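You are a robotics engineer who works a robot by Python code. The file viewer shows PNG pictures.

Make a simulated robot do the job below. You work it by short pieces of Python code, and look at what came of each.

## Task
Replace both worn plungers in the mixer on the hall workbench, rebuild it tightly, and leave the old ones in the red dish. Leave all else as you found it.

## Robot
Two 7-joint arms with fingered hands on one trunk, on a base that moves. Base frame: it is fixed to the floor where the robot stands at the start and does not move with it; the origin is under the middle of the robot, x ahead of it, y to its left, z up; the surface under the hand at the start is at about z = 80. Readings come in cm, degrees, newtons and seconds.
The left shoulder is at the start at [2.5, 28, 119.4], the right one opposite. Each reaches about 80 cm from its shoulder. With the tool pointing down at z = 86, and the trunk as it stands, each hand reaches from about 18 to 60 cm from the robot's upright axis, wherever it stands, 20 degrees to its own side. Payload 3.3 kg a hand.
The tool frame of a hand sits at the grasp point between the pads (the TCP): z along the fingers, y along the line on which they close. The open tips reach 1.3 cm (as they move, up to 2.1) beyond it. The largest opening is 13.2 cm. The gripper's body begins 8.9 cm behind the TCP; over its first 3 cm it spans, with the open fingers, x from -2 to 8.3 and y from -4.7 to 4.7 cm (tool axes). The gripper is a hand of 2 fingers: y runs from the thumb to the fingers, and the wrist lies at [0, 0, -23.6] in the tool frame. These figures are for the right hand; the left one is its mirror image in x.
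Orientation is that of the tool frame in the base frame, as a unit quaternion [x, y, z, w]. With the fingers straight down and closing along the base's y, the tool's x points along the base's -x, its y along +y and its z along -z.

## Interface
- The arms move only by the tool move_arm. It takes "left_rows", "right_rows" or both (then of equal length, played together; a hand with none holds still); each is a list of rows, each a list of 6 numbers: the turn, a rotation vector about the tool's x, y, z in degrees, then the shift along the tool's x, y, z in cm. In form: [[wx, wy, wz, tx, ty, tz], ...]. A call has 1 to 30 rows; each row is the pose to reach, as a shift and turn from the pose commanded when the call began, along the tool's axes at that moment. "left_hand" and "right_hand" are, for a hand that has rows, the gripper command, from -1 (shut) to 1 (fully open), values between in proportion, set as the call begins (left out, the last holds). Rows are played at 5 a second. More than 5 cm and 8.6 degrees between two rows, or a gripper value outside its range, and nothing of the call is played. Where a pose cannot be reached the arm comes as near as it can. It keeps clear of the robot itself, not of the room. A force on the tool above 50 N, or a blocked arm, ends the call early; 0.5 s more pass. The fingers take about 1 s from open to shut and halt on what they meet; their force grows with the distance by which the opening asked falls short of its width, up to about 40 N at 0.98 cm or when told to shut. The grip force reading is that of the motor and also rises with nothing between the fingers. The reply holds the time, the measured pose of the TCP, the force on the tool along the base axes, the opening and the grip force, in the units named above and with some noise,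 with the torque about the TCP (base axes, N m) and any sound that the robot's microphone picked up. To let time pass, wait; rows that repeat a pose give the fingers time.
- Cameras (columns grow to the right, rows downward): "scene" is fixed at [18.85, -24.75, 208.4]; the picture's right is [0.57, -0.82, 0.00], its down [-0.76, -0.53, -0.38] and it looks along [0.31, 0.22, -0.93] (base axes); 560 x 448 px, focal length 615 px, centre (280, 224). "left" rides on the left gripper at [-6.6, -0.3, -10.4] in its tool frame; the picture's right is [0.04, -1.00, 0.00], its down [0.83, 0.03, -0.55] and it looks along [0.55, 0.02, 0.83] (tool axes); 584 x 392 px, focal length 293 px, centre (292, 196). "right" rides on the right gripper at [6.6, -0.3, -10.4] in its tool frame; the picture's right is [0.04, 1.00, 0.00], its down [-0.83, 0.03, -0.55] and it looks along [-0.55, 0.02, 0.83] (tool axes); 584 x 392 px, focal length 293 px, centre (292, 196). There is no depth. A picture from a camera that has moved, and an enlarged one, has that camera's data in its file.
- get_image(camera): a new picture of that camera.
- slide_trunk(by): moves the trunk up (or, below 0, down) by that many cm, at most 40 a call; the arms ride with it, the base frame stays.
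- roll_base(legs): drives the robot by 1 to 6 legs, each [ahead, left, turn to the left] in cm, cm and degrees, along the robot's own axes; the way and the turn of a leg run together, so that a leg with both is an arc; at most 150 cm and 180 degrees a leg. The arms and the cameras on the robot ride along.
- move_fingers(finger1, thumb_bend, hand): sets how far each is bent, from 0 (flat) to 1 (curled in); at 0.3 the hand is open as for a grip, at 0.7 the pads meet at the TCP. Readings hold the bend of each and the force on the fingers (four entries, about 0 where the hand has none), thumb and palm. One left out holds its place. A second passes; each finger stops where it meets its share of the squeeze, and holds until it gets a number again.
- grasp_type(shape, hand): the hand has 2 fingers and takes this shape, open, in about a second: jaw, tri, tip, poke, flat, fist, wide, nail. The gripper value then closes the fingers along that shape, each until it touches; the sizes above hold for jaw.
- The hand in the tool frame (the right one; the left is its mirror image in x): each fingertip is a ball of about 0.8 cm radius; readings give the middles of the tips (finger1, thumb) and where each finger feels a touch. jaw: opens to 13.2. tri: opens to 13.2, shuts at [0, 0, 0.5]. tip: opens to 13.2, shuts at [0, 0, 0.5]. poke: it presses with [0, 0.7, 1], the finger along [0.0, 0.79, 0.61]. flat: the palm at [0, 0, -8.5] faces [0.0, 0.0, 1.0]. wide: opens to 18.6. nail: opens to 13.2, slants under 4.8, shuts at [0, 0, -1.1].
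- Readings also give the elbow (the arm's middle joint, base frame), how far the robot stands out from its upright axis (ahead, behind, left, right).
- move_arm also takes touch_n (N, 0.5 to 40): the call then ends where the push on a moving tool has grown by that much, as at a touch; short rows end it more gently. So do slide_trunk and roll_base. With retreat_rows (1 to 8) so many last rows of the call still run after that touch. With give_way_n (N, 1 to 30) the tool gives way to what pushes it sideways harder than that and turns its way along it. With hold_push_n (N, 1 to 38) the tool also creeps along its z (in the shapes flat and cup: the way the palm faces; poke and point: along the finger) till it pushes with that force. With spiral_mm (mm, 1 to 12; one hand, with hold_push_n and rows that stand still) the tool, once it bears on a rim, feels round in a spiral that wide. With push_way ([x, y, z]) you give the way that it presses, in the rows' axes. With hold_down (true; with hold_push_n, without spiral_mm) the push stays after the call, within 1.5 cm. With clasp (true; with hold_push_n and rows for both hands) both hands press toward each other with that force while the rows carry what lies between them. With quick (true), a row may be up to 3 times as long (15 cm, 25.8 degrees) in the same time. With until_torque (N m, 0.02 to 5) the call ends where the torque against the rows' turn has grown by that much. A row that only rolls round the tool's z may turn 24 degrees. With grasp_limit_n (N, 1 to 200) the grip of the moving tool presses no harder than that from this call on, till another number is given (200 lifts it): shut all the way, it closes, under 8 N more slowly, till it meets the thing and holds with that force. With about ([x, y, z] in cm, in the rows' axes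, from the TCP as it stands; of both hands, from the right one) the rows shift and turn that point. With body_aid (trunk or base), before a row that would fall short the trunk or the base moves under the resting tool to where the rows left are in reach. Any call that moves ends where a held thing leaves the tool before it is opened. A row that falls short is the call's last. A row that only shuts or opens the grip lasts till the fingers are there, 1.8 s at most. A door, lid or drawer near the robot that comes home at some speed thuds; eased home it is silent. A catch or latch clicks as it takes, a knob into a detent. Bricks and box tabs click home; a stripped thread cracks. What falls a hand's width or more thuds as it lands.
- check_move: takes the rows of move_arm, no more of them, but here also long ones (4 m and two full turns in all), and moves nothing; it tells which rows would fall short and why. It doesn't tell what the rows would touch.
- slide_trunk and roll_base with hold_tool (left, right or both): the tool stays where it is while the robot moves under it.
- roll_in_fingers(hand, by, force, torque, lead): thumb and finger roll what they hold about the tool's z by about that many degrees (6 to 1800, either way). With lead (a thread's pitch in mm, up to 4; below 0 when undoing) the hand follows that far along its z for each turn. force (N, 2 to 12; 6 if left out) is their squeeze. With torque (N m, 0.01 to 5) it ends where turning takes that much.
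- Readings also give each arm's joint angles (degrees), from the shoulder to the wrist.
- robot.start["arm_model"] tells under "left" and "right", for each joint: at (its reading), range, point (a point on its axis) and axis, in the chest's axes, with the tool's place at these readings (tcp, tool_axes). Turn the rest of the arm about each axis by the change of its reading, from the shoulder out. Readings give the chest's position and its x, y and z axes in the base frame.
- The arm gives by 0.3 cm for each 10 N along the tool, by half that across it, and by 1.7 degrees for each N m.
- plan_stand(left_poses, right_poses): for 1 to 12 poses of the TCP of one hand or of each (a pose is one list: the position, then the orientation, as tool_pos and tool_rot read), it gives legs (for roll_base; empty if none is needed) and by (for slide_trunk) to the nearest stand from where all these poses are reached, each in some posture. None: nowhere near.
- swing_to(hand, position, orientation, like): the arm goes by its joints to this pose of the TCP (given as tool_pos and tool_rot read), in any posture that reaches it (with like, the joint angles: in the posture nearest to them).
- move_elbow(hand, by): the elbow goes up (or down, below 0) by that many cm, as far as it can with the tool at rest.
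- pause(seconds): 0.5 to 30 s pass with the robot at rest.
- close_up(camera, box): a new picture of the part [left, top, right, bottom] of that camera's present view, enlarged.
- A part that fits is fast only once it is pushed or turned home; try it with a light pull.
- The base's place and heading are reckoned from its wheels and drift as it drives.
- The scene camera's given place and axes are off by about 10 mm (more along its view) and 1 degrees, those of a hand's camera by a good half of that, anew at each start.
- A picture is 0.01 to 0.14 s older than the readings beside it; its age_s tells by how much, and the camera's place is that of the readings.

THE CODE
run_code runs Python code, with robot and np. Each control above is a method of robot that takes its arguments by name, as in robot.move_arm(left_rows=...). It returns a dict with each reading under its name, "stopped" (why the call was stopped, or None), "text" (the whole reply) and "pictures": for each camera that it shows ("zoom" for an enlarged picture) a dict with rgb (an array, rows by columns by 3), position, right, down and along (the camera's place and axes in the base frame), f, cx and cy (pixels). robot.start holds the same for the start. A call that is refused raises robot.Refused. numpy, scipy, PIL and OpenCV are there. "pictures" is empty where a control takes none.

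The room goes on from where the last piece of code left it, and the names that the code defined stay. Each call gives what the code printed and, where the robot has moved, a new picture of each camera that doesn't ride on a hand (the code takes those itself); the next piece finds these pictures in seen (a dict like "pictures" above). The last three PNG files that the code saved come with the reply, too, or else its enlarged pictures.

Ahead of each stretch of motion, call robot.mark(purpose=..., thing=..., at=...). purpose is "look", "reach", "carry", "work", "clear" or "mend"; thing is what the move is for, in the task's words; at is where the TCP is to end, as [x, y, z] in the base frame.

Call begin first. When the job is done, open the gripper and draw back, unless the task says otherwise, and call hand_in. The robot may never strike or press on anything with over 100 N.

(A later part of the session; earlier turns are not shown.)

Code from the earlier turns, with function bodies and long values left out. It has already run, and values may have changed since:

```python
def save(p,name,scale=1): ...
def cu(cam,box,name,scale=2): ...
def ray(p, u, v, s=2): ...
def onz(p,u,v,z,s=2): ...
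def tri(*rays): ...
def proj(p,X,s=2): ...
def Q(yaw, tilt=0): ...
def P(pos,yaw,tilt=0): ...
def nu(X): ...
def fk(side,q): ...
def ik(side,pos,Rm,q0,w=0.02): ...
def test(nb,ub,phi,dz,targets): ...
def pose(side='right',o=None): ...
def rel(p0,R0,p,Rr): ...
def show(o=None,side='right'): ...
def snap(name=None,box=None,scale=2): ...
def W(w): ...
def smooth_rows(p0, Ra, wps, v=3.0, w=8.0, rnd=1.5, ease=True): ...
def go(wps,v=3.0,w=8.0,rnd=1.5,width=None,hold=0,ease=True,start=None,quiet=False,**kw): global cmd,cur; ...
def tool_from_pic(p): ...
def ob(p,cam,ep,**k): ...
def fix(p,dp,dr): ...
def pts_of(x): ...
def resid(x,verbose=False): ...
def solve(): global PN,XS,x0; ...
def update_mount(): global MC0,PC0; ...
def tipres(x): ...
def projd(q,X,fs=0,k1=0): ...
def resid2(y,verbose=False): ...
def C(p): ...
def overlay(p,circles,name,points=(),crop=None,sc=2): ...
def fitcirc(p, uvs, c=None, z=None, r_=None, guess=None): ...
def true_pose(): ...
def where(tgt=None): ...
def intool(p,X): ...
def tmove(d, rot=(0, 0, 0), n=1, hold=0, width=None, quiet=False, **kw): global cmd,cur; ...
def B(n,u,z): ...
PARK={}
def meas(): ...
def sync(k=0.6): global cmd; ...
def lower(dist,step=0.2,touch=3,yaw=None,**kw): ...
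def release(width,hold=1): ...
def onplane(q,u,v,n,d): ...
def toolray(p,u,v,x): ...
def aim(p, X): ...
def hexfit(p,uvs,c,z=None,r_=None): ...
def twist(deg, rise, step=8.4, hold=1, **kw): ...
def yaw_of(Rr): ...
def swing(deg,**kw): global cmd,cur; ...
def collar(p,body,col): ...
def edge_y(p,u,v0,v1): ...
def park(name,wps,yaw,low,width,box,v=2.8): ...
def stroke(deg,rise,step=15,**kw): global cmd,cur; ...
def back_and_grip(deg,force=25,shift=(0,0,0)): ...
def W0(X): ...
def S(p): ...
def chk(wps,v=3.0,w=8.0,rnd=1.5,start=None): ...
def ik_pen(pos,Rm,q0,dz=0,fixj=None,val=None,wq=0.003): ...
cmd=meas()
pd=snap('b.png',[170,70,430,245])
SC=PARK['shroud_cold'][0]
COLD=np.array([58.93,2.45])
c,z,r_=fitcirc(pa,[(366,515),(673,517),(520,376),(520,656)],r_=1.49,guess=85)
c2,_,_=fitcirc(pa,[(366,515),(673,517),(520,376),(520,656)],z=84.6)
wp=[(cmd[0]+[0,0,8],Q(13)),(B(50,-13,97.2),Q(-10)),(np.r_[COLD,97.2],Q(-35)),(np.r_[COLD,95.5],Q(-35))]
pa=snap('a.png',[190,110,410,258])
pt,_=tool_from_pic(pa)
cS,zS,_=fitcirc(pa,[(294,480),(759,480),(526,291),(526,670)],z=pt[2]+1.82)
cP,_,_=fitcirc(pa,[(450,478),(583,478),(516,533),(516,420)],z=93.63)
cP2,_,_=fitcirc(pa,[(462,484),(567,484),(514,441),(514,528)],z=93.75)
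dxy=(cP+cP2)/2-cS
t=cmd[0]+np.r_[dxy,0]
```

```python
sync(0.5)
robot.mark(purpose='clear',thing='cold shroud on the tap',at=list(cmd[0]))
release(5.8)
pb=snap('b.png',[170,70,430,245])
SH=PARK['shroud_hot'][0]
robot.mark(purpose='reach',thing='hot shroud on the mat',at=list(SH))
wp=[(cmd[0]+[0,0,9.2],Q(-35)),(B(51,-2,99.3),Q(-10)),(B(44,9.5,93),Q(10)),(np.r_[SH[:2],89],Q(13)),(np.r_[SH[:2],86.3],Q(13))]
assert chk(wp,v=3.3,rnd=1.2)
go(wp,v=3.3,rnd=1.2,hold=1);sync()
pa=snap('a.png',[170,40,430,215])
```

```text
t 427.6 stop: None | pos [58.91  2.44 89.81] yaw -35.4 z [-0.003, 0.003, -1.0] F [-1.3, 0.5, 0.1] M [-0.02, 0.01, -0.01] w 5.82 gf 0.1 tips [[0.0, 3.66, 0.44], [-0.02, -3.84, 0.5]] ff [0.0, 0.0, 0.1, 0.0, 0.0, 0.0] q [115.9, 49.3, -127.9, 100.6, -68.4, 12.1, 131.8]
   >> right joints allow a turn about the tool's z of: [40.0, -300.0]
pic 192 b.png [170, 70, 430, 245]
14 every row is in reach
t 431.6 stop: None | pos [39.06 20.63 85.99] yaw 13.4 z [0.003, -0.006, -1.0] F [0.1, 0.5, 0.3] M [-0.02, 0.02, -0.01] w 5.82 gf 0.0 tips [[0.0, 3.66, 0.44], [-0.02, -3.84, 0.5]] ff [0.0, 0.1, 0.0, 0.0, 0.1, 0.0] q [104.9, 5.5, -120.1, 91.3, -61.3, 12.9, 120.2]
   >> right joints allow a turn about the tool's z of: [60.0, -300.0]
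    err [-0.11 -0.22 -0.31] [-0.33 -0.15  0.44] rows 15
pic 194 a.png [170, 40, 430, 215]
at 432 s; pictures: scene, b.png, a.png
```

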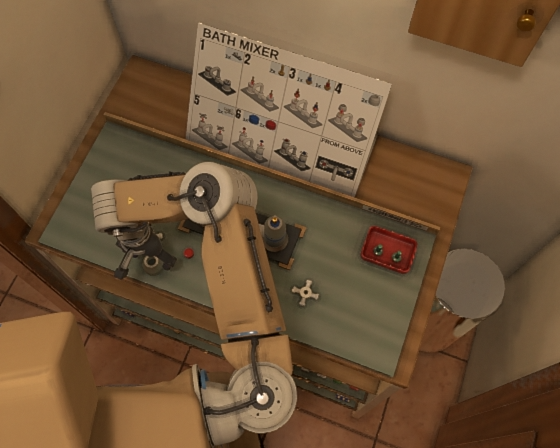

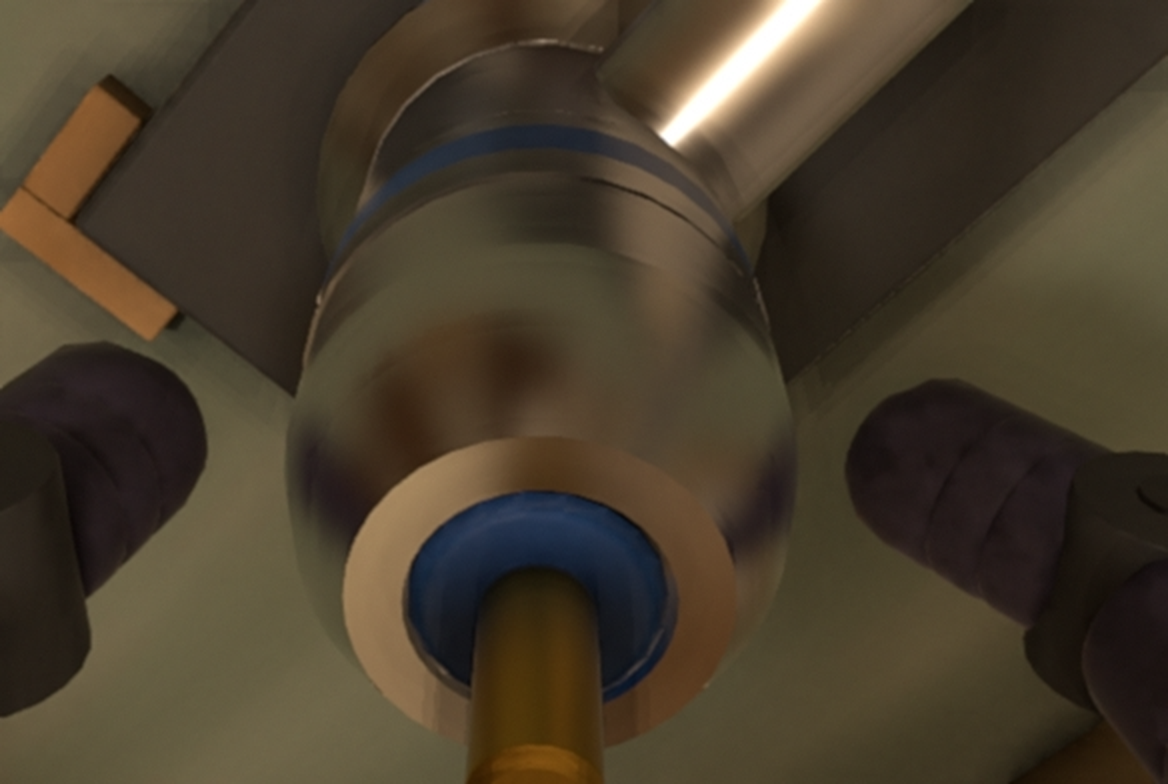

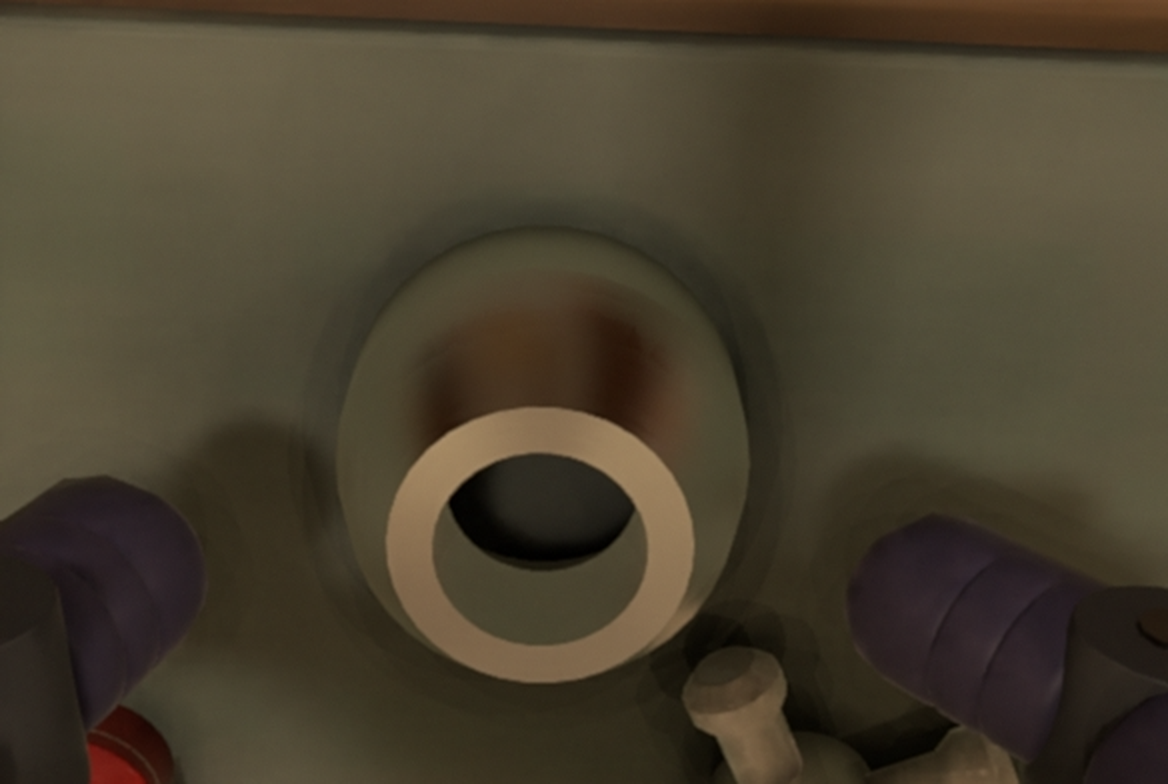

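```python
HOT=np.array([55.27,17.6])
ring=[(385,545),(695,548),(540,406),(540,685)]
c,z,r_=fitcirc(pa,ring,r_=1.485,guess=85);c2,_,_=fitcirc(pa,ring,z=84.6)
t=aim(pa,[*(c+c2)/2,82.8]);print(t);t[2]=82.8
go([(t+[0,0,1.0],Q(13)),(t,Q(13))],v=1.4,rnd=0.5,hold=1)
robot.mark(purpose='carry',thing='hot shroud onto the hot tap',at=[*HOT,89.6])
tmove([0,0,0],hold=1,width=0,grasp_limit_n=12)
pb=snap('b.png',[170,70,430,245])
sync(0.4);SHZ=cmd[0][2];print(SHZ)
wp=[(cmd[0]+[0,0,8],Q(13)),(B(50,8.5,97.2),Q(-10)),(np.r_[HOT,97.2],Q(-35)),(np.r_[HOT,95.5],Q(-35))]
assert chk(wp,v=2.8,rnd=1.0)
go(wp,v=2.8,rnd=1.0);sync(0.5)
go([(np.r_[HOT,92.1],Q(-35))],v=0.5,ease=False,touch_n=4,hold=1);sync(0.5)
pa=snap('a.png',[190,110,410,258])
```

```text
circle [39.14 20.74] z 84.79 r 1.49 res [-0.0, -0.0, 0.0, 0.0]
circle [39.23 20.77] z 84.60 r 1.51 res [-0.0, -0.0, 0.0, 0.0]
[39.24 20.81 82.85]
t 432.7 stop: None | pos [39.19 20.7  82.66] yaw 13.0 z [0.002, -0.002, -1.0] F [0.6, 0.9, 0.3] M [-0.02, 0.01, 0.0] w 5.82 gf 0.1 tips [[0.0, 3.66, 0.44], [-0.02, -3.84, 0.5]] ff [0.1, 0.0, 0.1, 0.0, 0.1, 0.1] q [101.3, 4.4, -123.2, 88.8, -57.8, 10.2, 119.8]
   >> right joints allow a turn about the tool's z of: [60.0, -300.0]
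    err [-0.05 -0.11 -0.14] [-0.1  -0.13 -0.03] rows 5
t 434.3 stop: None | pos [39.17 20.69 82.66] yaw 13.1 z [0.002, 0.0, -1.0] F [-0.3, 1.2, 0.8] M [-0.04, 0.01, 0.04] w 3.96 gf 12.0 tips [[-0.05, 2.85, 0.57], [0.0, -2.73, 0.45]] ff [10.5, 0.1, 0.0, 0.0, 10.5, 0.0] q [101.3, 4.4, -123.2, 88.9, -57.7, 10.2, 119.8]
   >> right joints allow a turn about the tool's z of: [60.0, -300.0]
pic 195 b.png [170, 70, 430, 245]
82.73541415391693
12 every row is in reach
t 437.1 stop: None | pos [55.27 17.49 95.48] yaw -35.0 z [-0.001, -0.002, -1.0] F [-0.3, 0.1, -1.1] M [0.01, 0.01, 0.01] w 3.94 gf 11.7 tips [[-0.05, 2.85, 0.57], [0.0, -2.73, 0.45]] ff [10.6, 0.0, 0.1, 0.0, 10.5, 0.1] q [114.4, 19.4, -122.9, 73.3, -72.3, 27.7, 135.2]
   >> right joints allow a turn about the tool's z of: [40.0, -320.0]
    err [ 0.   -0.11 -0.02] [-0.11  0.03 -0.02] rows 12
t 438.9 stop: None | pos [55.26 17.69 92.07] yaw -34.9 z [-0.001, -0.002, -1.0] F [1.1, 0.1, -0.6] M [-0.01, 0.01, -0.02] w 3.94 gf 12.0 tips [[-0.05, 2.85, 0.57], [0.0, -2.73, 0.45]] ff [10.5, 0.0, 0.0, 0.0, 10.5, 0.1] q [110.0, 19.7, -122.7, 73.2, -69.7, 24.1, 135.9]
   >> right joints allow a turn about the tool's z of: [40.0, -320.0]
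    err [-0.01  0.09 -0.03] [-0.11  0.03  0.09] rows 8
pic 199 a.png [190, 110, 410, 258]
at 439 s; pictures: scene, b.png, a.png
```

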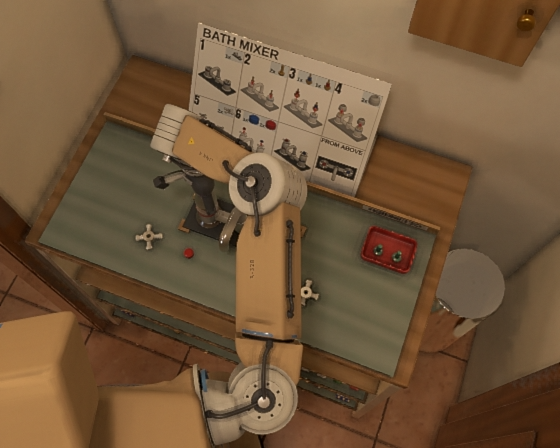

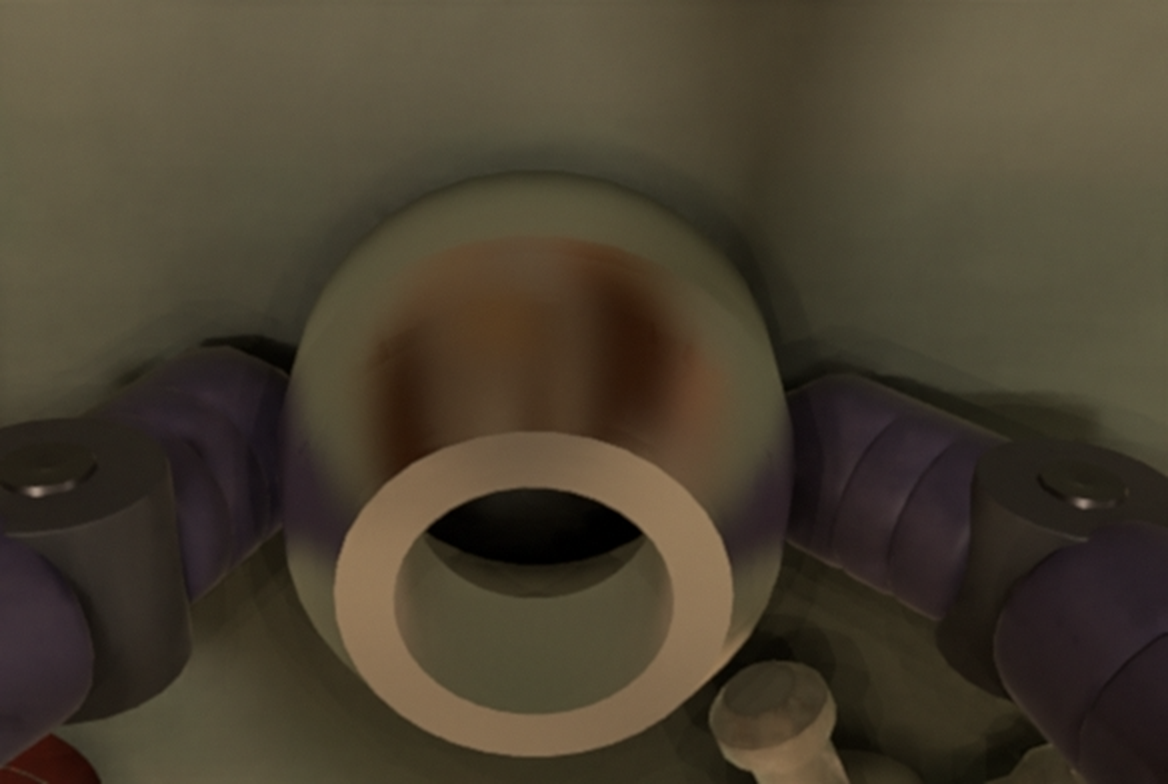

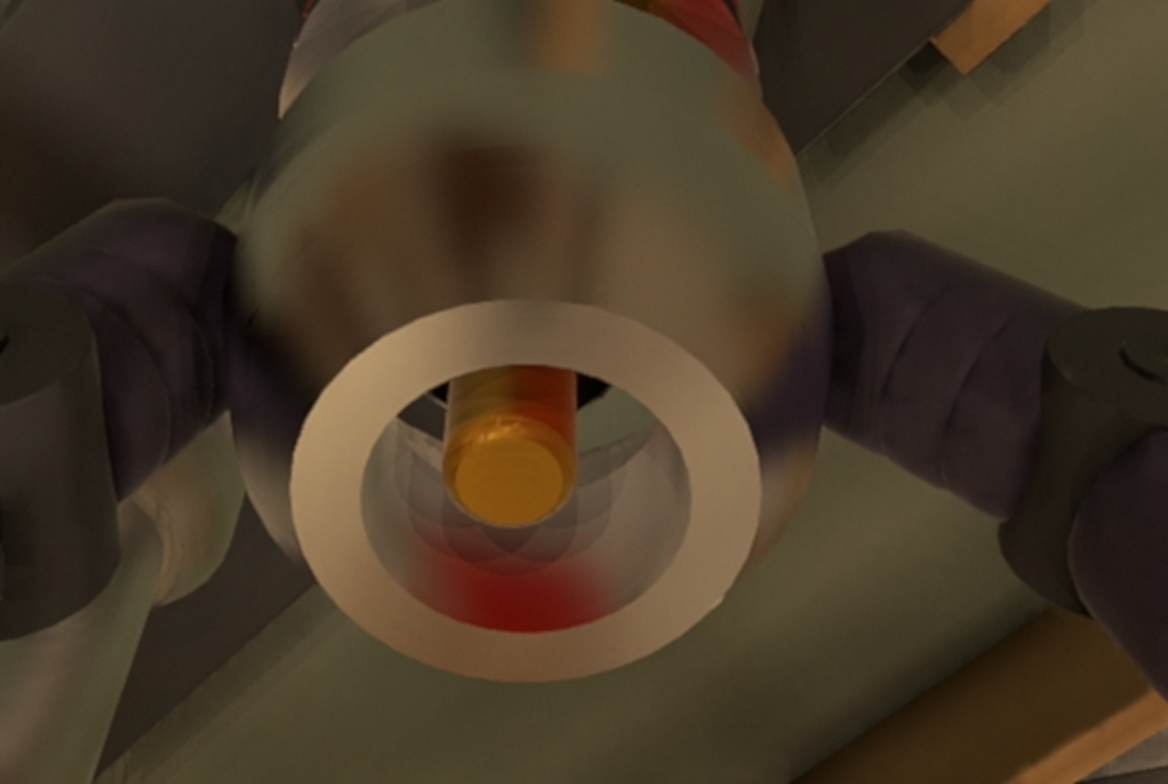

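```python
import inspect
pt,_=tool_from_pic(pa)
print(pt, cmd[0])
c1=fitcirc(pa,[(290,490),(762,492),(526,298),(526,683)],z=pt[2]+1.9,guess=None) if False else None
```

```text
[55.41 17.81 92.03] [55.3  17.68 92.07]
at 439 s; pictures: none, as the robot has not moved
```

```python
g=np.array([55.3,17.6])
try:
    c1=fitcirc(pa,[(290,490),(762,492),(526,298),(526,683)],z=pt[2]+1.9,guess=g); print('ring',c1)
    c2=fitcirc(pa,[(443,472),(577,472),(510,528),(510,414)],z=93.63,guess=g); print('sp',c2)
    c3=fitcirc(pa,[(456,480),(563,480),(509,437),(509,524)],z=93.75,guess=g); print('sp top',c3)
except Exception as e:
    import traceback; traceback.print_exc()
```

```text
Traceback (most recent call last):
  File "code111", line 4, in <module>
    c1=fitcirc(pa,[(290,490),(762,492),(526,298),(526,683)],z=pt[2]+1.9,guess=g); print('ring',c1)
  File "code21", line 21, in fitcirc
    g=guess or 90;m=np.mean([onz(q,u,v,z or g) for u,v in uvs],0)
      ^^^^^^^^^^^
ValueError: The truth value of an array with more than one element is ambiguous. Use a.any() or a.all()
at 439 s; pictures: none, as the robot has not moved
```

```python
c1=fitcirc(pa,[(290,490),(762,492),(526,298),(526,683)],z=pt[2]+1.9); print('ring',c1)
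c2=fitcirc(pa,[(443,472),(577,472),(510,528),(510,414)],z=93.63); print('sp',c2)
c3=fitcirc(pa,[(456,480),(563,480),(509,437),(509,524)],z=93.75); print('sp top',c3)
from PIL import Image
im=Image.fromarray(pa['rgb']); print(im.size); im=im.resize((im.width*2,im.height*2),Image.LANCZOS); im.save('pa.png')
```

```text
circle [55.43 17.82] z 93.93 r 1.49 res [0.0, 0.0, -0.0, -0.0]
ring (array([55.43, 17.82]), np.float64(93.92902458166917), np.float64(1.4935507345161299))
circle [55.33 17.76] z 93.63 r 0.44 res [-0.01, -0.01, 0.01, 0.01]
sp (array([55.33, 17.76]), 93.63, np.float64(0.4414686259069252))
circle [55.31 17.77] z 93.75 r 0.34 res [0.0, 0.0, -0.0, -0.0]
sp top (array([55.31, 17.77]), 93.75, np.float64(0.34165590356598974))
(584, 392)
at 439 s; pictures: pa.png
```

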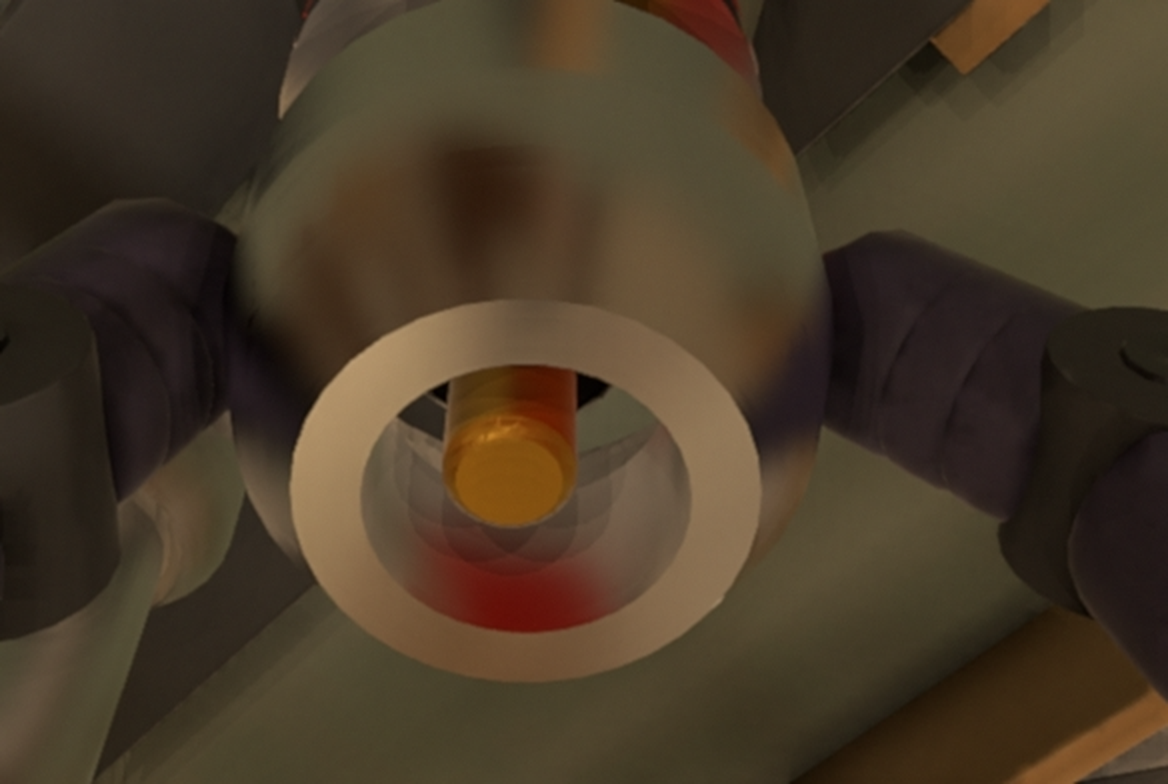

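```python
dxy=(c2[0]+c3[0])/2-c1[0]; print(dxy)
t=cmd[0]+np.r_[dxy,0]
robot.mark(purpose="carry",thing="hot shroud",at=[float(t[0]),float(t[1]),89.8])
go([(t+[0,0,-0.15],Q(-35)),(np.r_[t[:2],89.2],Q(-35))],v=0.25,rnd=0.1,ease=False,touch_n=5)
pb=snap('pb.png',[170,60,430,240])
```

```text
[-0.11 -0.05]
t 441.9 stop: stopped in row 12 (right hand): the force on the tool changed by as much as was asked; the commanded pose now lies on the row's line, as far along as the tool got | pos [55.08 17.66 89.59] yaw -34.9 z [0.001, -0.003, -1.0] F [0.8, -0.6, 0.2] M [0.01, -0.05, -0.04] w 3.96 gf 11.8 tips [[-0.05, 2.85, 0.57], [0.0, -2.73, 0.45]] ff [11.6, 0.0, 0.1, 0.1, 11.6, 0.0] q [106.8, 19.7, -122.5, 72.9, -67.9, 21.5, 136.4]
   >> right joints allow a turn about the tool's z of: [40.0, -320.0]
   >> stopped in row 12 (right hand): the force on the tool changed by as much as was asked; the commanded pose now lies on the row's line, as far along as the tool got
    err [-0.11  0.04  0.39] [-0.14 -0.07  0.09] rows 12
pic 200 pb.png [170, 60, 430, 240]
at 442 s; pictures: scene, pb.png
```

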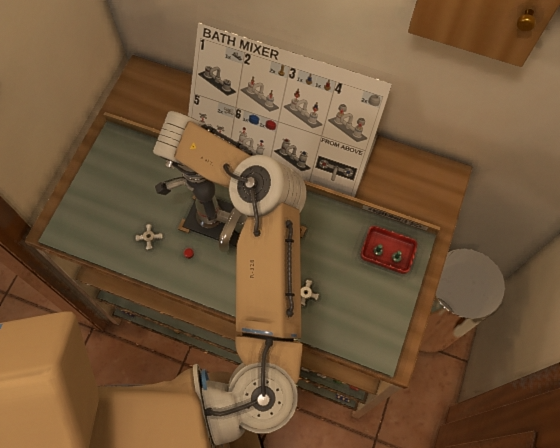

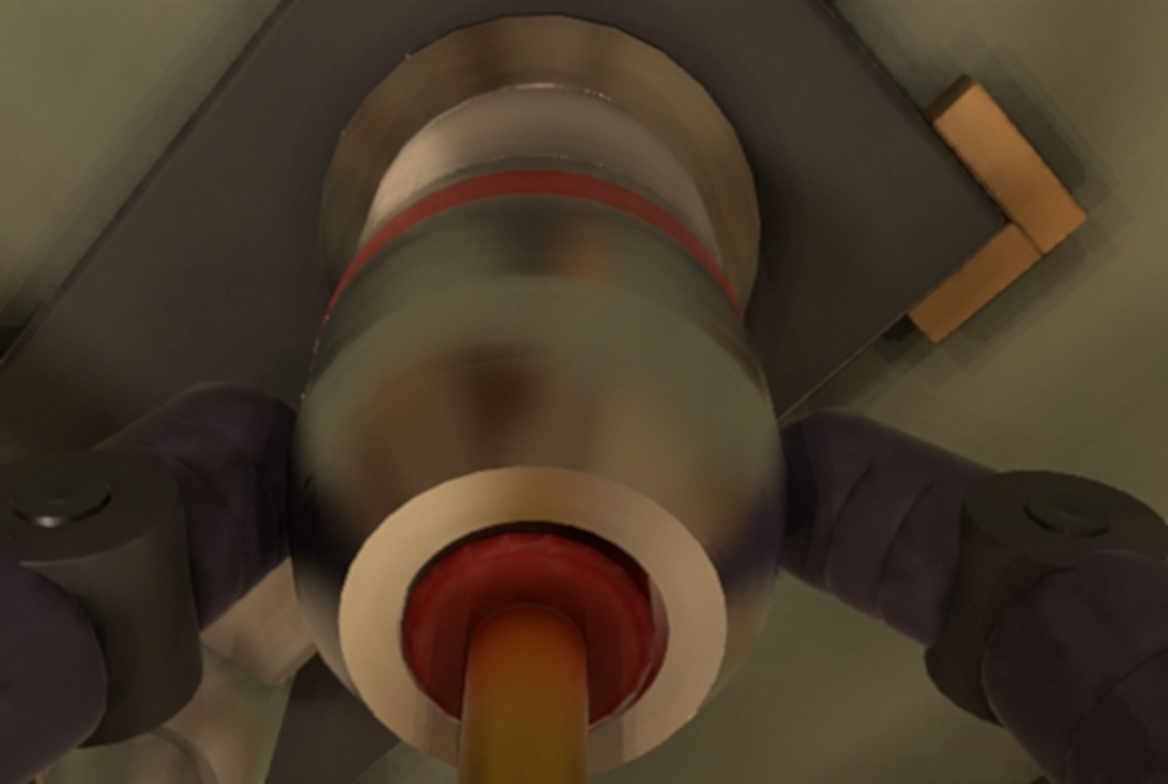

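```python
print(PARK)
sync()
robot.mark(purpose="clear",thing="hot shroud",at=[55.2,17.6,96])
release(5.8)
hp=PARK['handle_hot'][0]
wps=[(np.r_[cmd[0][:2],95.8],Q(-35)),(np.r_[49,21.5,95.5],Q(-20)),(np.r_[hp[:2],90],Q(-7)),(np.r_[hp[:2],85.5],Q(-7))]
print(chk(wps,v=3,w=8,rnd=2))
```

```text
{'cap_hot': (array([45.52, 16.34, 82.62]), 13.0), 'handle_hot': (array([43.71, 25.81, 82.79]), -7.0), 'shroud_hot': (array([39.17, 20.85, 82.56]), 13.0), 'head_hot': (array([41.72, 12.9 , 83.52]), 13.0), 'cap_cold': (array([49.62, -1.58, 82.65]), 13), 'handle_cold': (array([52.61, -9.88, 82.57]), -32), 'shroud_cold': (array([45.41, -3.14, 82.6 ]), 13), 'head_cold': (array([60.87, -9.76, 83.41]), 103)}
t 443.3 stop: None | pos [55.17 17.62 89.47] yaw -34.9 z [0.001, -0.003, -1.0] F [0.1, 0.2, -0.4] M [-0.02, -0.02, -0.02] w 5.78 gf 0.0 tips [[-0.06, 3.7, 0.47], [-0.03, -3.68, 0.51]] ff [0.0, 0.0, 0.1, 0.0, 0.0, 0.1] q [106.7, 19.7, -122.5, 72.7, -67.9, 21.5, 136.3]
   >> right joints allow a turn about the tool's z of: [40.0, -320.0]
10 every row is in reach
True
at 443 s; pictures: scene
```

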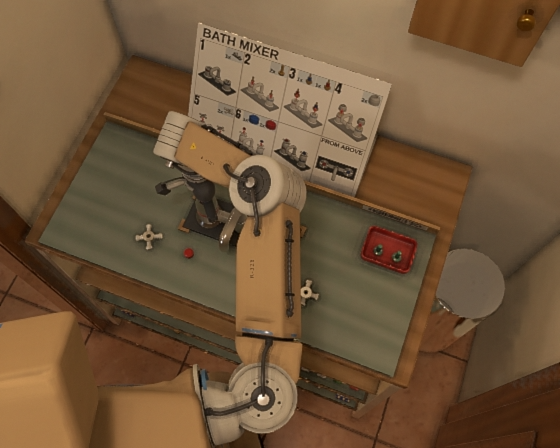

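```python
robot.mark(purpose="reach",thing="hot handle",at=[float(hp[0]),float(hp[1]),82.7])
go(wps,v=3,w=8,rnd=2)
pa=snap('pa.png',[190,90,410,238])
```

```text
t 445.7 stop: None | pos [43.65 25.91 85.4 ] yaw -7.3 z [-0.002, 0.002, -1.0] F [0.3, 0.5, 0.0] M [0.0, -0.03, 0.0] w 5.78 gf 0.1 tips [[-0.06, 3.7, 0.47], [-0.03, -3.68, 0.51]] ff [0.1, 0.0, 0.0, 0.0, 0.1, 0.1] q [100.4, -1.0, -122.8, 64.8, -62.9, 21.7, 124.0]
   >> right joints allow a turn about the tool's z of: [60.0, -310.0]
    err [-0.06  0.1  -0.1 ] [ 0.12  0.11 -0.34] rows 10
pic 202 pa.png [190, 90, 410, 238]
at 446 s; pictures: scene, pa.png
```

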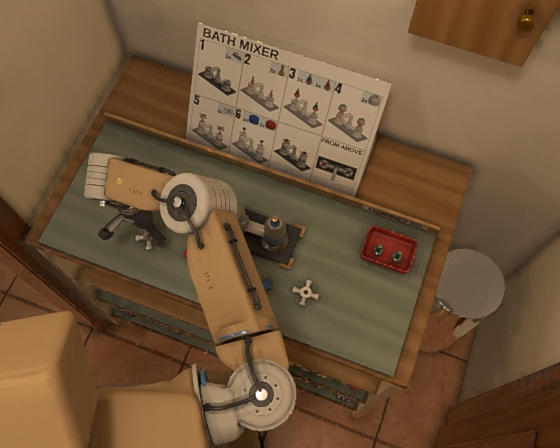

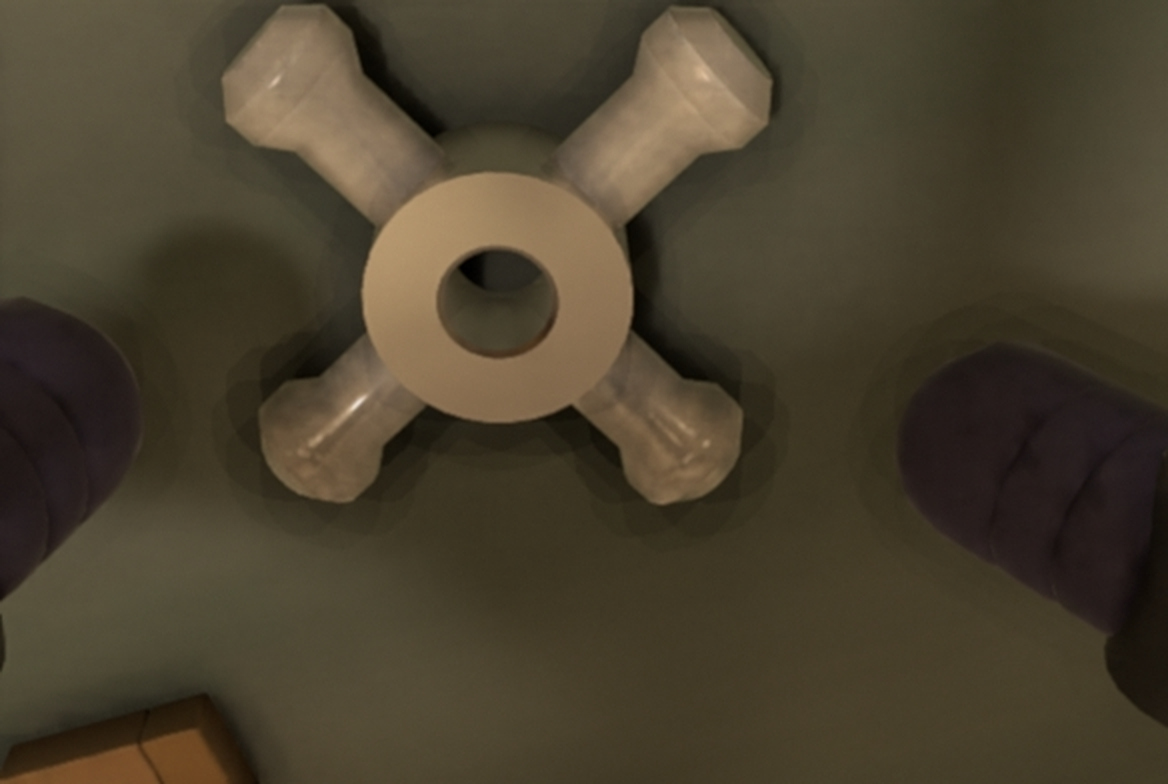

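```python
c=fitcirc(pa,[(362,297),(633,297),(497,172),(499,422)],z=82.65); print(c)
c_=fitcirc(pa,[(437,302),(558,302),(497,246),(498,358)],z=82.65); print(c_)
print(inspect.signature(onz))
import builtins
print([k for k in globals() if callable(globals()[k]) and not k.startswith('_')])
X=np.r_[c[0],82.7]
print(aim(pa,X), cmd[0], intool(pa,X))
```

```text
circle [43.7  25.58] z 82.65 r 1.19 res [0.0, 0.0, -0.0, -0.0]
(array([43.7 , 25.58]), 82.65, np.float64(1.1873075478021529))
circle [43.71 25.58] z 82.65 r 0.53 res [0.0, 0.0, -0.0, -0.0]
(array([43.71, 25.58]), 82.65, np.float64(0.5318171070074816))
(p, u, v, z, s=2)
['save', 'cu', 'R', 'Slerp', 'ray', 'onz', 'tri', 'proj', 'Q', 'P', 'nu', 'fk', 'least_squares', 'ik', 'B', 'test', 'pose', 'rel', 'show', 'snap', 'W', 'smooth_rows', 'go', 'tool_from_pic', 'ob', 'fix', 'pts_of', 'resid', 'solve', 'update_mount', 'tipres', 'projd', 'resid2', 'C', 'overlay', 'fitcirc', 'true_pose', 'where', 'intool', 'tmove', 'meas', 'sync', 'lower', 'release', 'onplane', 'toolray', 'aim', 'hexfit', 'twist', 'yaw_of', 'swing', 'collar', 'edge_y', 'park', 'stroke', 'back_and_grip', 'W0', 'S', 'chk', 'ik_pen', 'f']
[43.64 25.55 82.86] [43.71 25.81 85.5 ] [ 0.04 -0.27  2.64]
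at 446 s; pictures: none, as the robot has not moved
```

```python
def spokes(p,uvs,z):
    q=fix(p) if False else p
    return [onz(q,u,v,z) for u,v in uvs]
import math
try:
    q=C(pa)
except Exception as e:
    print('C',e); q=pa
pts=[onz(q,u,v,82.0) for u,v in [(290,75),(707,75),(683,443),(320,440)]]
print(np.round(pts,2))
print(np.degrees(np.arctan2(*(pts[0]-pts[2])[[1,0]])),np.degrees(np.arctan2(*(pts[1]-pts[3])[[1,0]])))
```

```text
[[41.74 24.01 82.  ]
 [42.08 27.54 82.  ]
 [45.64 27.17 82.  ]
 [45.26 23.65 82.  ]]
-140.92296155290515 129.21063799229773
at 446 s; pictures: none, as the robot has not moved
```

```python
t=aim(pa,np.r_[c[0],82.7]); t[2]=82.8
go([(np.r_[t[:2],84.3],Q(-6.5)),(t,Q(-6.5))],v=1.0,rnd=0.5,width=3.6,touch_n=5)
tmove([0,0,0],hold=1,width=0,grasp_limit_n=12)
pa=snap('pa.png',[190,90,410,238])
```

```text
t 447.4 stop: None | pos [43.56 25.76 82.91] yaw -6.8 z [0.0, 0.002, -1.0] F [0.1, -0.3, -0.2] M [-0.01, 0.02, 0.01] w 3.47 gf 0.0 tips [[-0.06, 2.6, 0.51], [0.02, -2.64, 0.55]] ff [0.0, 0.0, 0.0, 0.0, 0.0, 0.1] q [97.0, -1.3, -123.8, 63.3, -61.1, 19.6, 123.1]
   >> right joints allow a turn about the tool's z of: [70.0, -310.0]
    err [-0.08  0.21  0.11] [ 0.11 -0.01 -0.27] rows 4
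t 448.7 stop: None | pos [43.55 25.77 82.91] yaw -6.8 z [0.0, 0.002, -1.0] F [0.2, 0.3, 0.5] M [-0.01, 0.02, -0.01] w 1.97 gf 12.0 tips [[-0.03, 1.78, 0.52], [0.05, -1.58, 0.41]] ff [9.9, 0.0, 0.1, 0.0, 10.2, 0.0] q [97.0, -1.3, -123.8, 63.3, -61.0, 19.6, 123.1]
   >> right joints allow a turn about the tool's z of: [70.0, -310.0]
pic 203 pa.png [190, 90, 410, 238]
at 449 s; pictures: scene, pa.png
```

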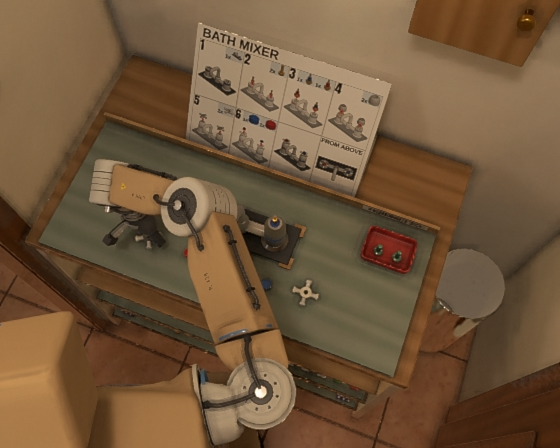

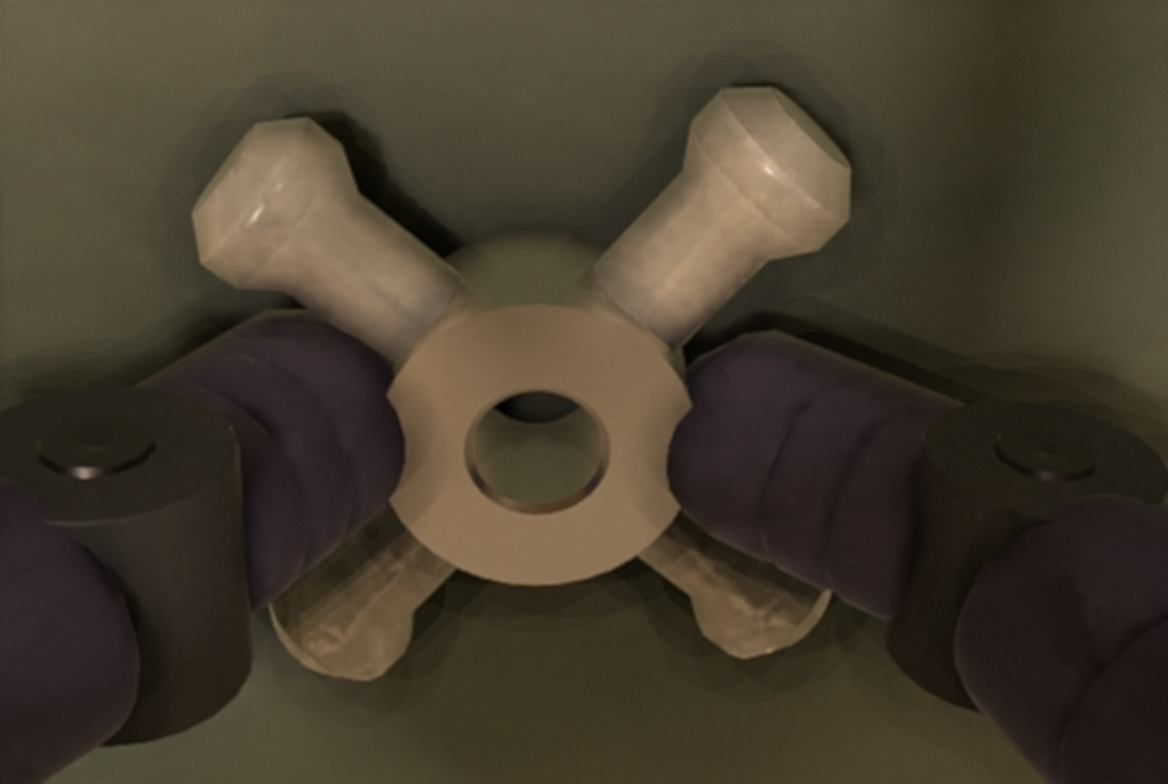

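```python
q=C(pa)
pts=[onz(q,u,v,82.0) for u,v in [(272,197),(770,165),(750,590),(340,615)]]
print(np.round(pts,2))
a1=np.degrees(np.arctan2(*(pts[2]-pts[0])[[1,0]]));a2=np.degrees(np.arctan2(*(pts[1]-pts[3])[[1,0]]));print(a1,a2)
c=fitcirc(pa,[(465,452),(609,452),(537,390),(537,514)],z=82.65); hin=intool(pa,np.r_[c[0],82.65]); print(hin)
print(HOT)
yw=-6.8-((a1+a2-90)/2-13.16); print(yw)
off=Q(yw).apply(hin); print(off)
T=np.r_[HOT[:2]-off[:2],96.1]
wps=[(cmd[0]+[0,0,8],Q(-8)),(B(50,10,97.3),Q(-20)),(np.r_[T[:2],97.3],Q(yw)),(T,Q(yw))]
print(chk(wps,v=2.5,w=8,rnd=2))
```

```text
[[41.73 23.95 82.  ]
 [41.81 27.53 82.  ]
 [45.48 27.34 82.  ]
 [45.43 23.85 82.  ]]
42.09779971265569 134.56913854267614
circle [43.65 25.7 ] z 82.65 r 0.53 res [0.0, 0.0, -0.0, -0.0]
[-0.04  0.08  0.18]
[55.27 17.6 ]
-36.97346912766592
[ 0.08  0.04 -0.18]
12 every row is in reach
True
at 449 s; pictures: scene
```

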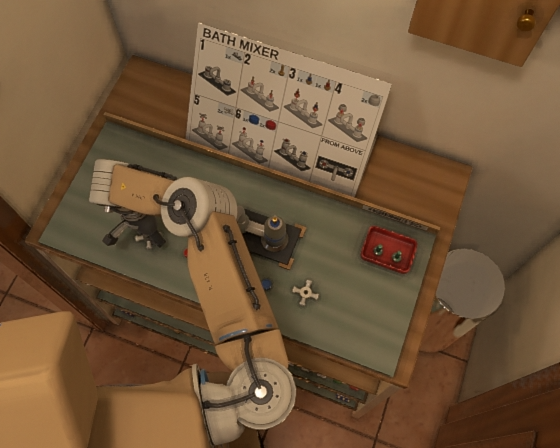

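```python
robot.mark(purpose="carry",thing="hot handle",at=[float(T[0]),float(T[1]),93.2])
go(wps,v=2.5,w=8,rnd=2)
pa=snap('pa.png',[190,90,410,238])
```

```text
t 452.3 stop: None | pos [55.21 17.45 96.05] yaw -37.1 z [-0.003, 0.003, -1.0] F [-1.0, 0.3, -0.6] M [0.01, -0.02, 0.02] w 1.97 gf 12.2 tips [[-0.03, 1.78, 0.52], [0.05, -1.58, 0.41]] ff [10.2, 0.0, 0.0, 0.0, 10.2, 0.0] q [115.7, 19.7, -123.5, 74.6, -71.7, 28.3, 138.0]
   >> right joints allow a turn about the tool's z of: [40.0, -320.0]
    err [ 0.02 -0.11 -0.05] [ 0.18  0.18 -0.11] rows 12
pic 204 pa.png [190, 90, 410, 238]
at 452 s; pictures: scene, pa.png
```

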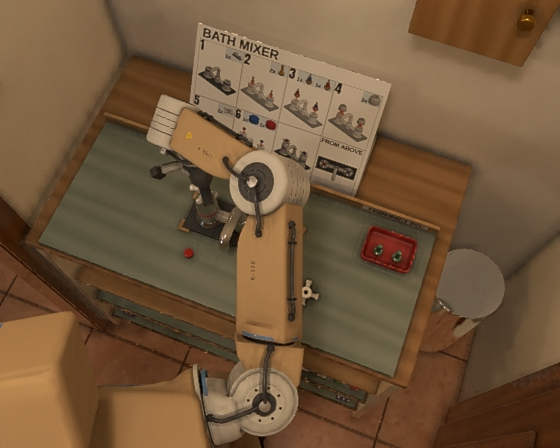

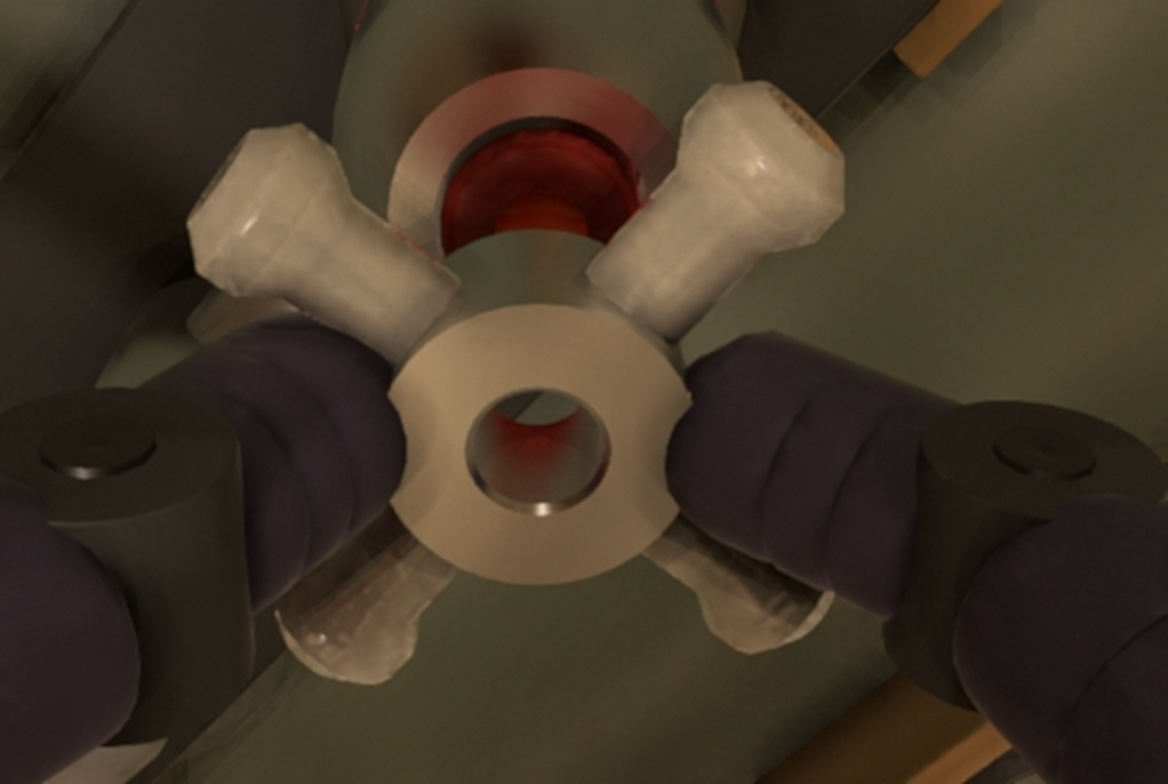

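```python
pt,_=tool_from_pic(pa); print(pt)
im=Image.fromarray(pa['rgb']).crop((170,15,370,150)).resize((1200,810),Image.LANCZOS); im.save('z.png')
h=fitcirc(pa,[(467,452),(610,452),(538,388),(539,515)],z=pt[2]-0.18)
s1=fitcirc(pa,[(388,205),(410,137),(470,85),(540,68),(610,82),(665,128)],r_=1.49)
s2=fitcirc(pa,[(388,205),(410,137),(470,85),(540,68),(610,82),(665,128)],z=91.5)
```

```text
[55.31 17.44 95.93]
circle [55.4  17.49] z 95.75 r 0.54 res [-0.0, -0.0, 0.0, 0.0]
circle [55.28 17.61] z 91.49 r 1.49 res [-0.0, 0.01, -0.01, -0.0, 0.01, -0.0]
circle [55.28 17.61] z 91.50 r 1.49 res [-0.0, 0.01, -0.01, -0.0, 0.01, -0.0]
at 452 s; pictures: z.png
```

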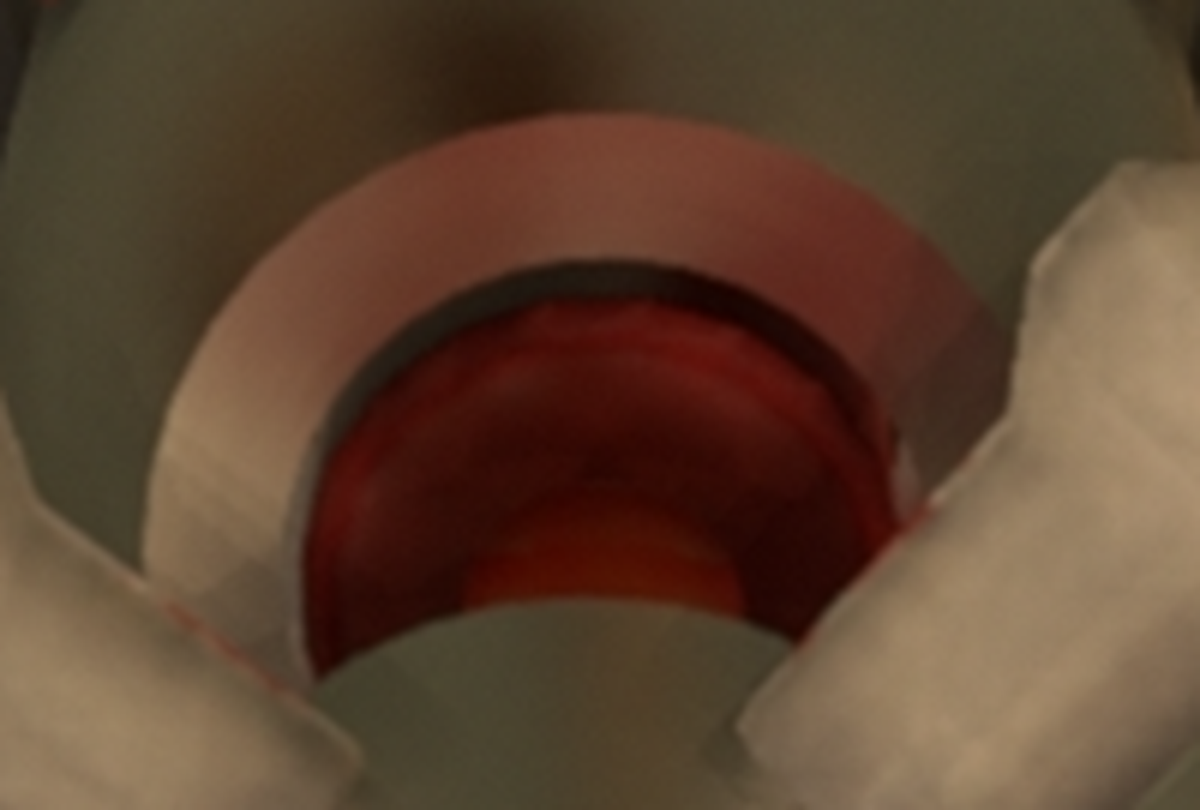

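```python
q=C(pa); zz=pt[2]-0.18-0.65
pts=[onz(q,u,v,zz) for u,v in [(268,203),(765,163),(755,590),(343,620)]]
print(np.round(pts,2), np.degrees(np.arctan2(*(pts[2]-pts[0])[[1,0]])),np.degrees(np.arctan2(*(pts[1]-pts[3])[[1,0]])))
dxy=s2[0]-h[0]; print(dxy)
t=cmd[0]+np.r_[dxy,0]
go([(t+[0,0,-0.3],Q(yw)),(np.r_[t[:2],92.7],Q(yw))],v=0.3,rnd=0.1,ease=False,touch_n=4)
pb=snap('pb.png',[190,90,410,238])
```

```text
[[52.88 16.88 95.1 ]
 [54.7  19.96 95.1 ]
 [57.83 18.   95.1 ]
 [56.06 14.97 95.1 ]] 12.733348382534563 105.2575202260054
[-0.12  0.12]
t 453.9 stop: stopped in row 6 (right hand): the force on the tool changed by as much as was asked; the commanded pose now lies on the row's line, as far along as the tool got | pos [55.03 17.73 95.28] yaw -37.1 z [-0.003, 0.003, -1.0] F [0.1, 1.0, 0.3] M [0.0, -0.03, -0.01] w 2.0 gf 11.8 tips [[-0.03, 1.78, 0.52], [0.05, -1.58, 0.41]] ff [11.6, 0.0, 0.0, 0.0, 11.3, 0.0] q [114.4, 19.4, -123.1, 74.3, -71.3, 27.4, 138.4]
   >> right joints allow a turn about the tool's z of: [40.0, -320.0]
   >> stopped in row 6 (right hand): the force on the tool changed by as much as was asked; the commanded pose now lies on the row's line, as far along as the tool got
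    err [-0.04  0.04  2.58] [ 0.18  0.18 -0.11] rows 12
pic 205 pb.png [190, 90, 410, 238]
at 454 s; pictures: scene, pb.png
```

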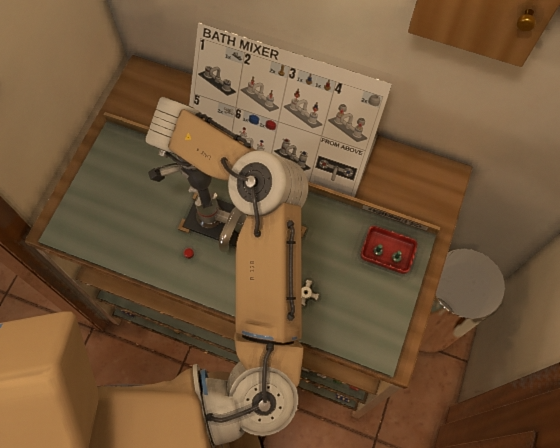

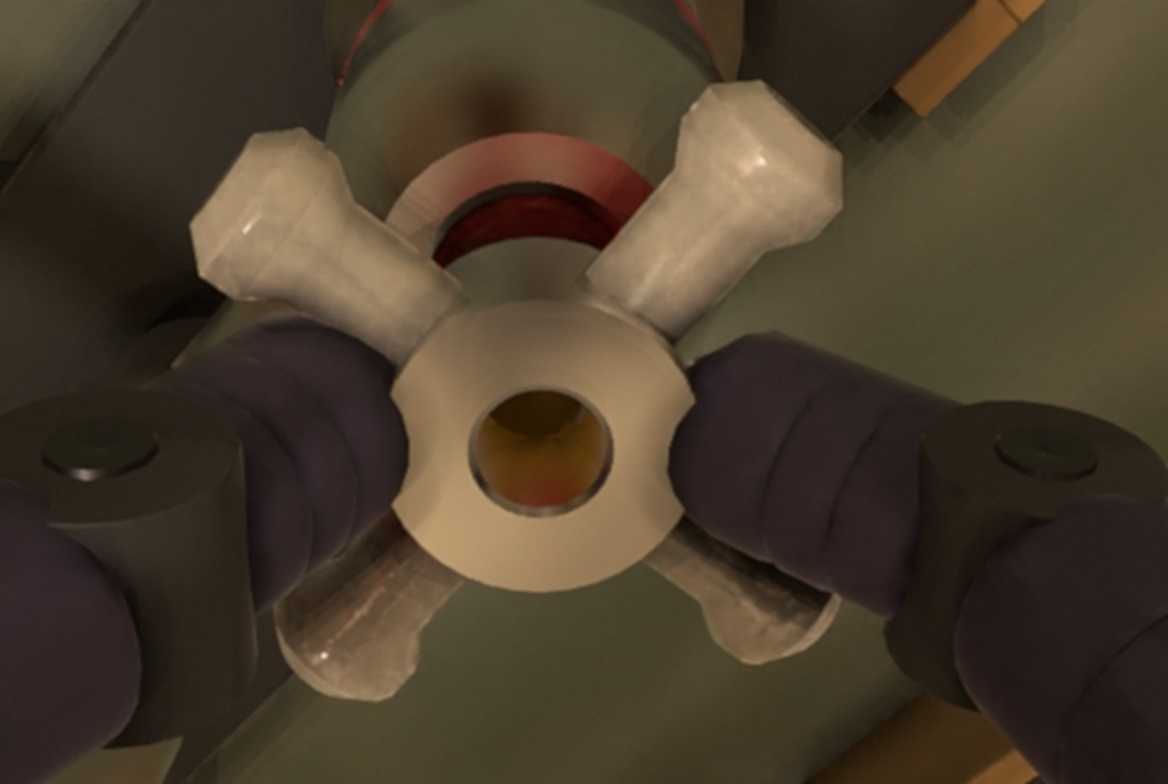

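```python
pt,_=tool_from_pic(pb); print(pt, cmd[0])
h=fitcirc(pb,[(469,453),(613,453),(541,389),(542,518)],r_=0.535)
h2=fitcirc(pb,[(541,300),(545,592),(410,365),(675,365),(415,535),(665,535)],r_=1.19)
s2=fitcirc(pb,[(388,218),(420,175),(470,143),(530,132),(590,143),(650,185)],z=91.5)
s2=fitcirc(pb,[(388,218),(420,175),(470,143),(530,132),(590,143),(650,185)],r_=1.49)
pz=snap('pz.png',[255,135,330,195])
```

```text
[55.03 17.72 95.13] [55.03 17.73 95.28]
circle [55.05 17.84] z 95.15 r 0.54 res [-0.01, -0.01, 0.01, 0.01]
circle [55.02 17.86] z 95.19 r 1.19 res [0.02, 0.03, -0.02, -0.0, -0.01, -0.02]
circle [55.19 17.63] z 91.50 r 1.46 res [0.0, -0.0, 0.0, -0.0, 0.0, -0.0]
circle [55.3  17.55] z 91.18 r 1.49 res [0.0, -0.0, 0.0, -0.0, 0.0, -0.0]
pic 206 pz.png [255, 135, 330, 195]
at 454 s; pictures: pz.png
```

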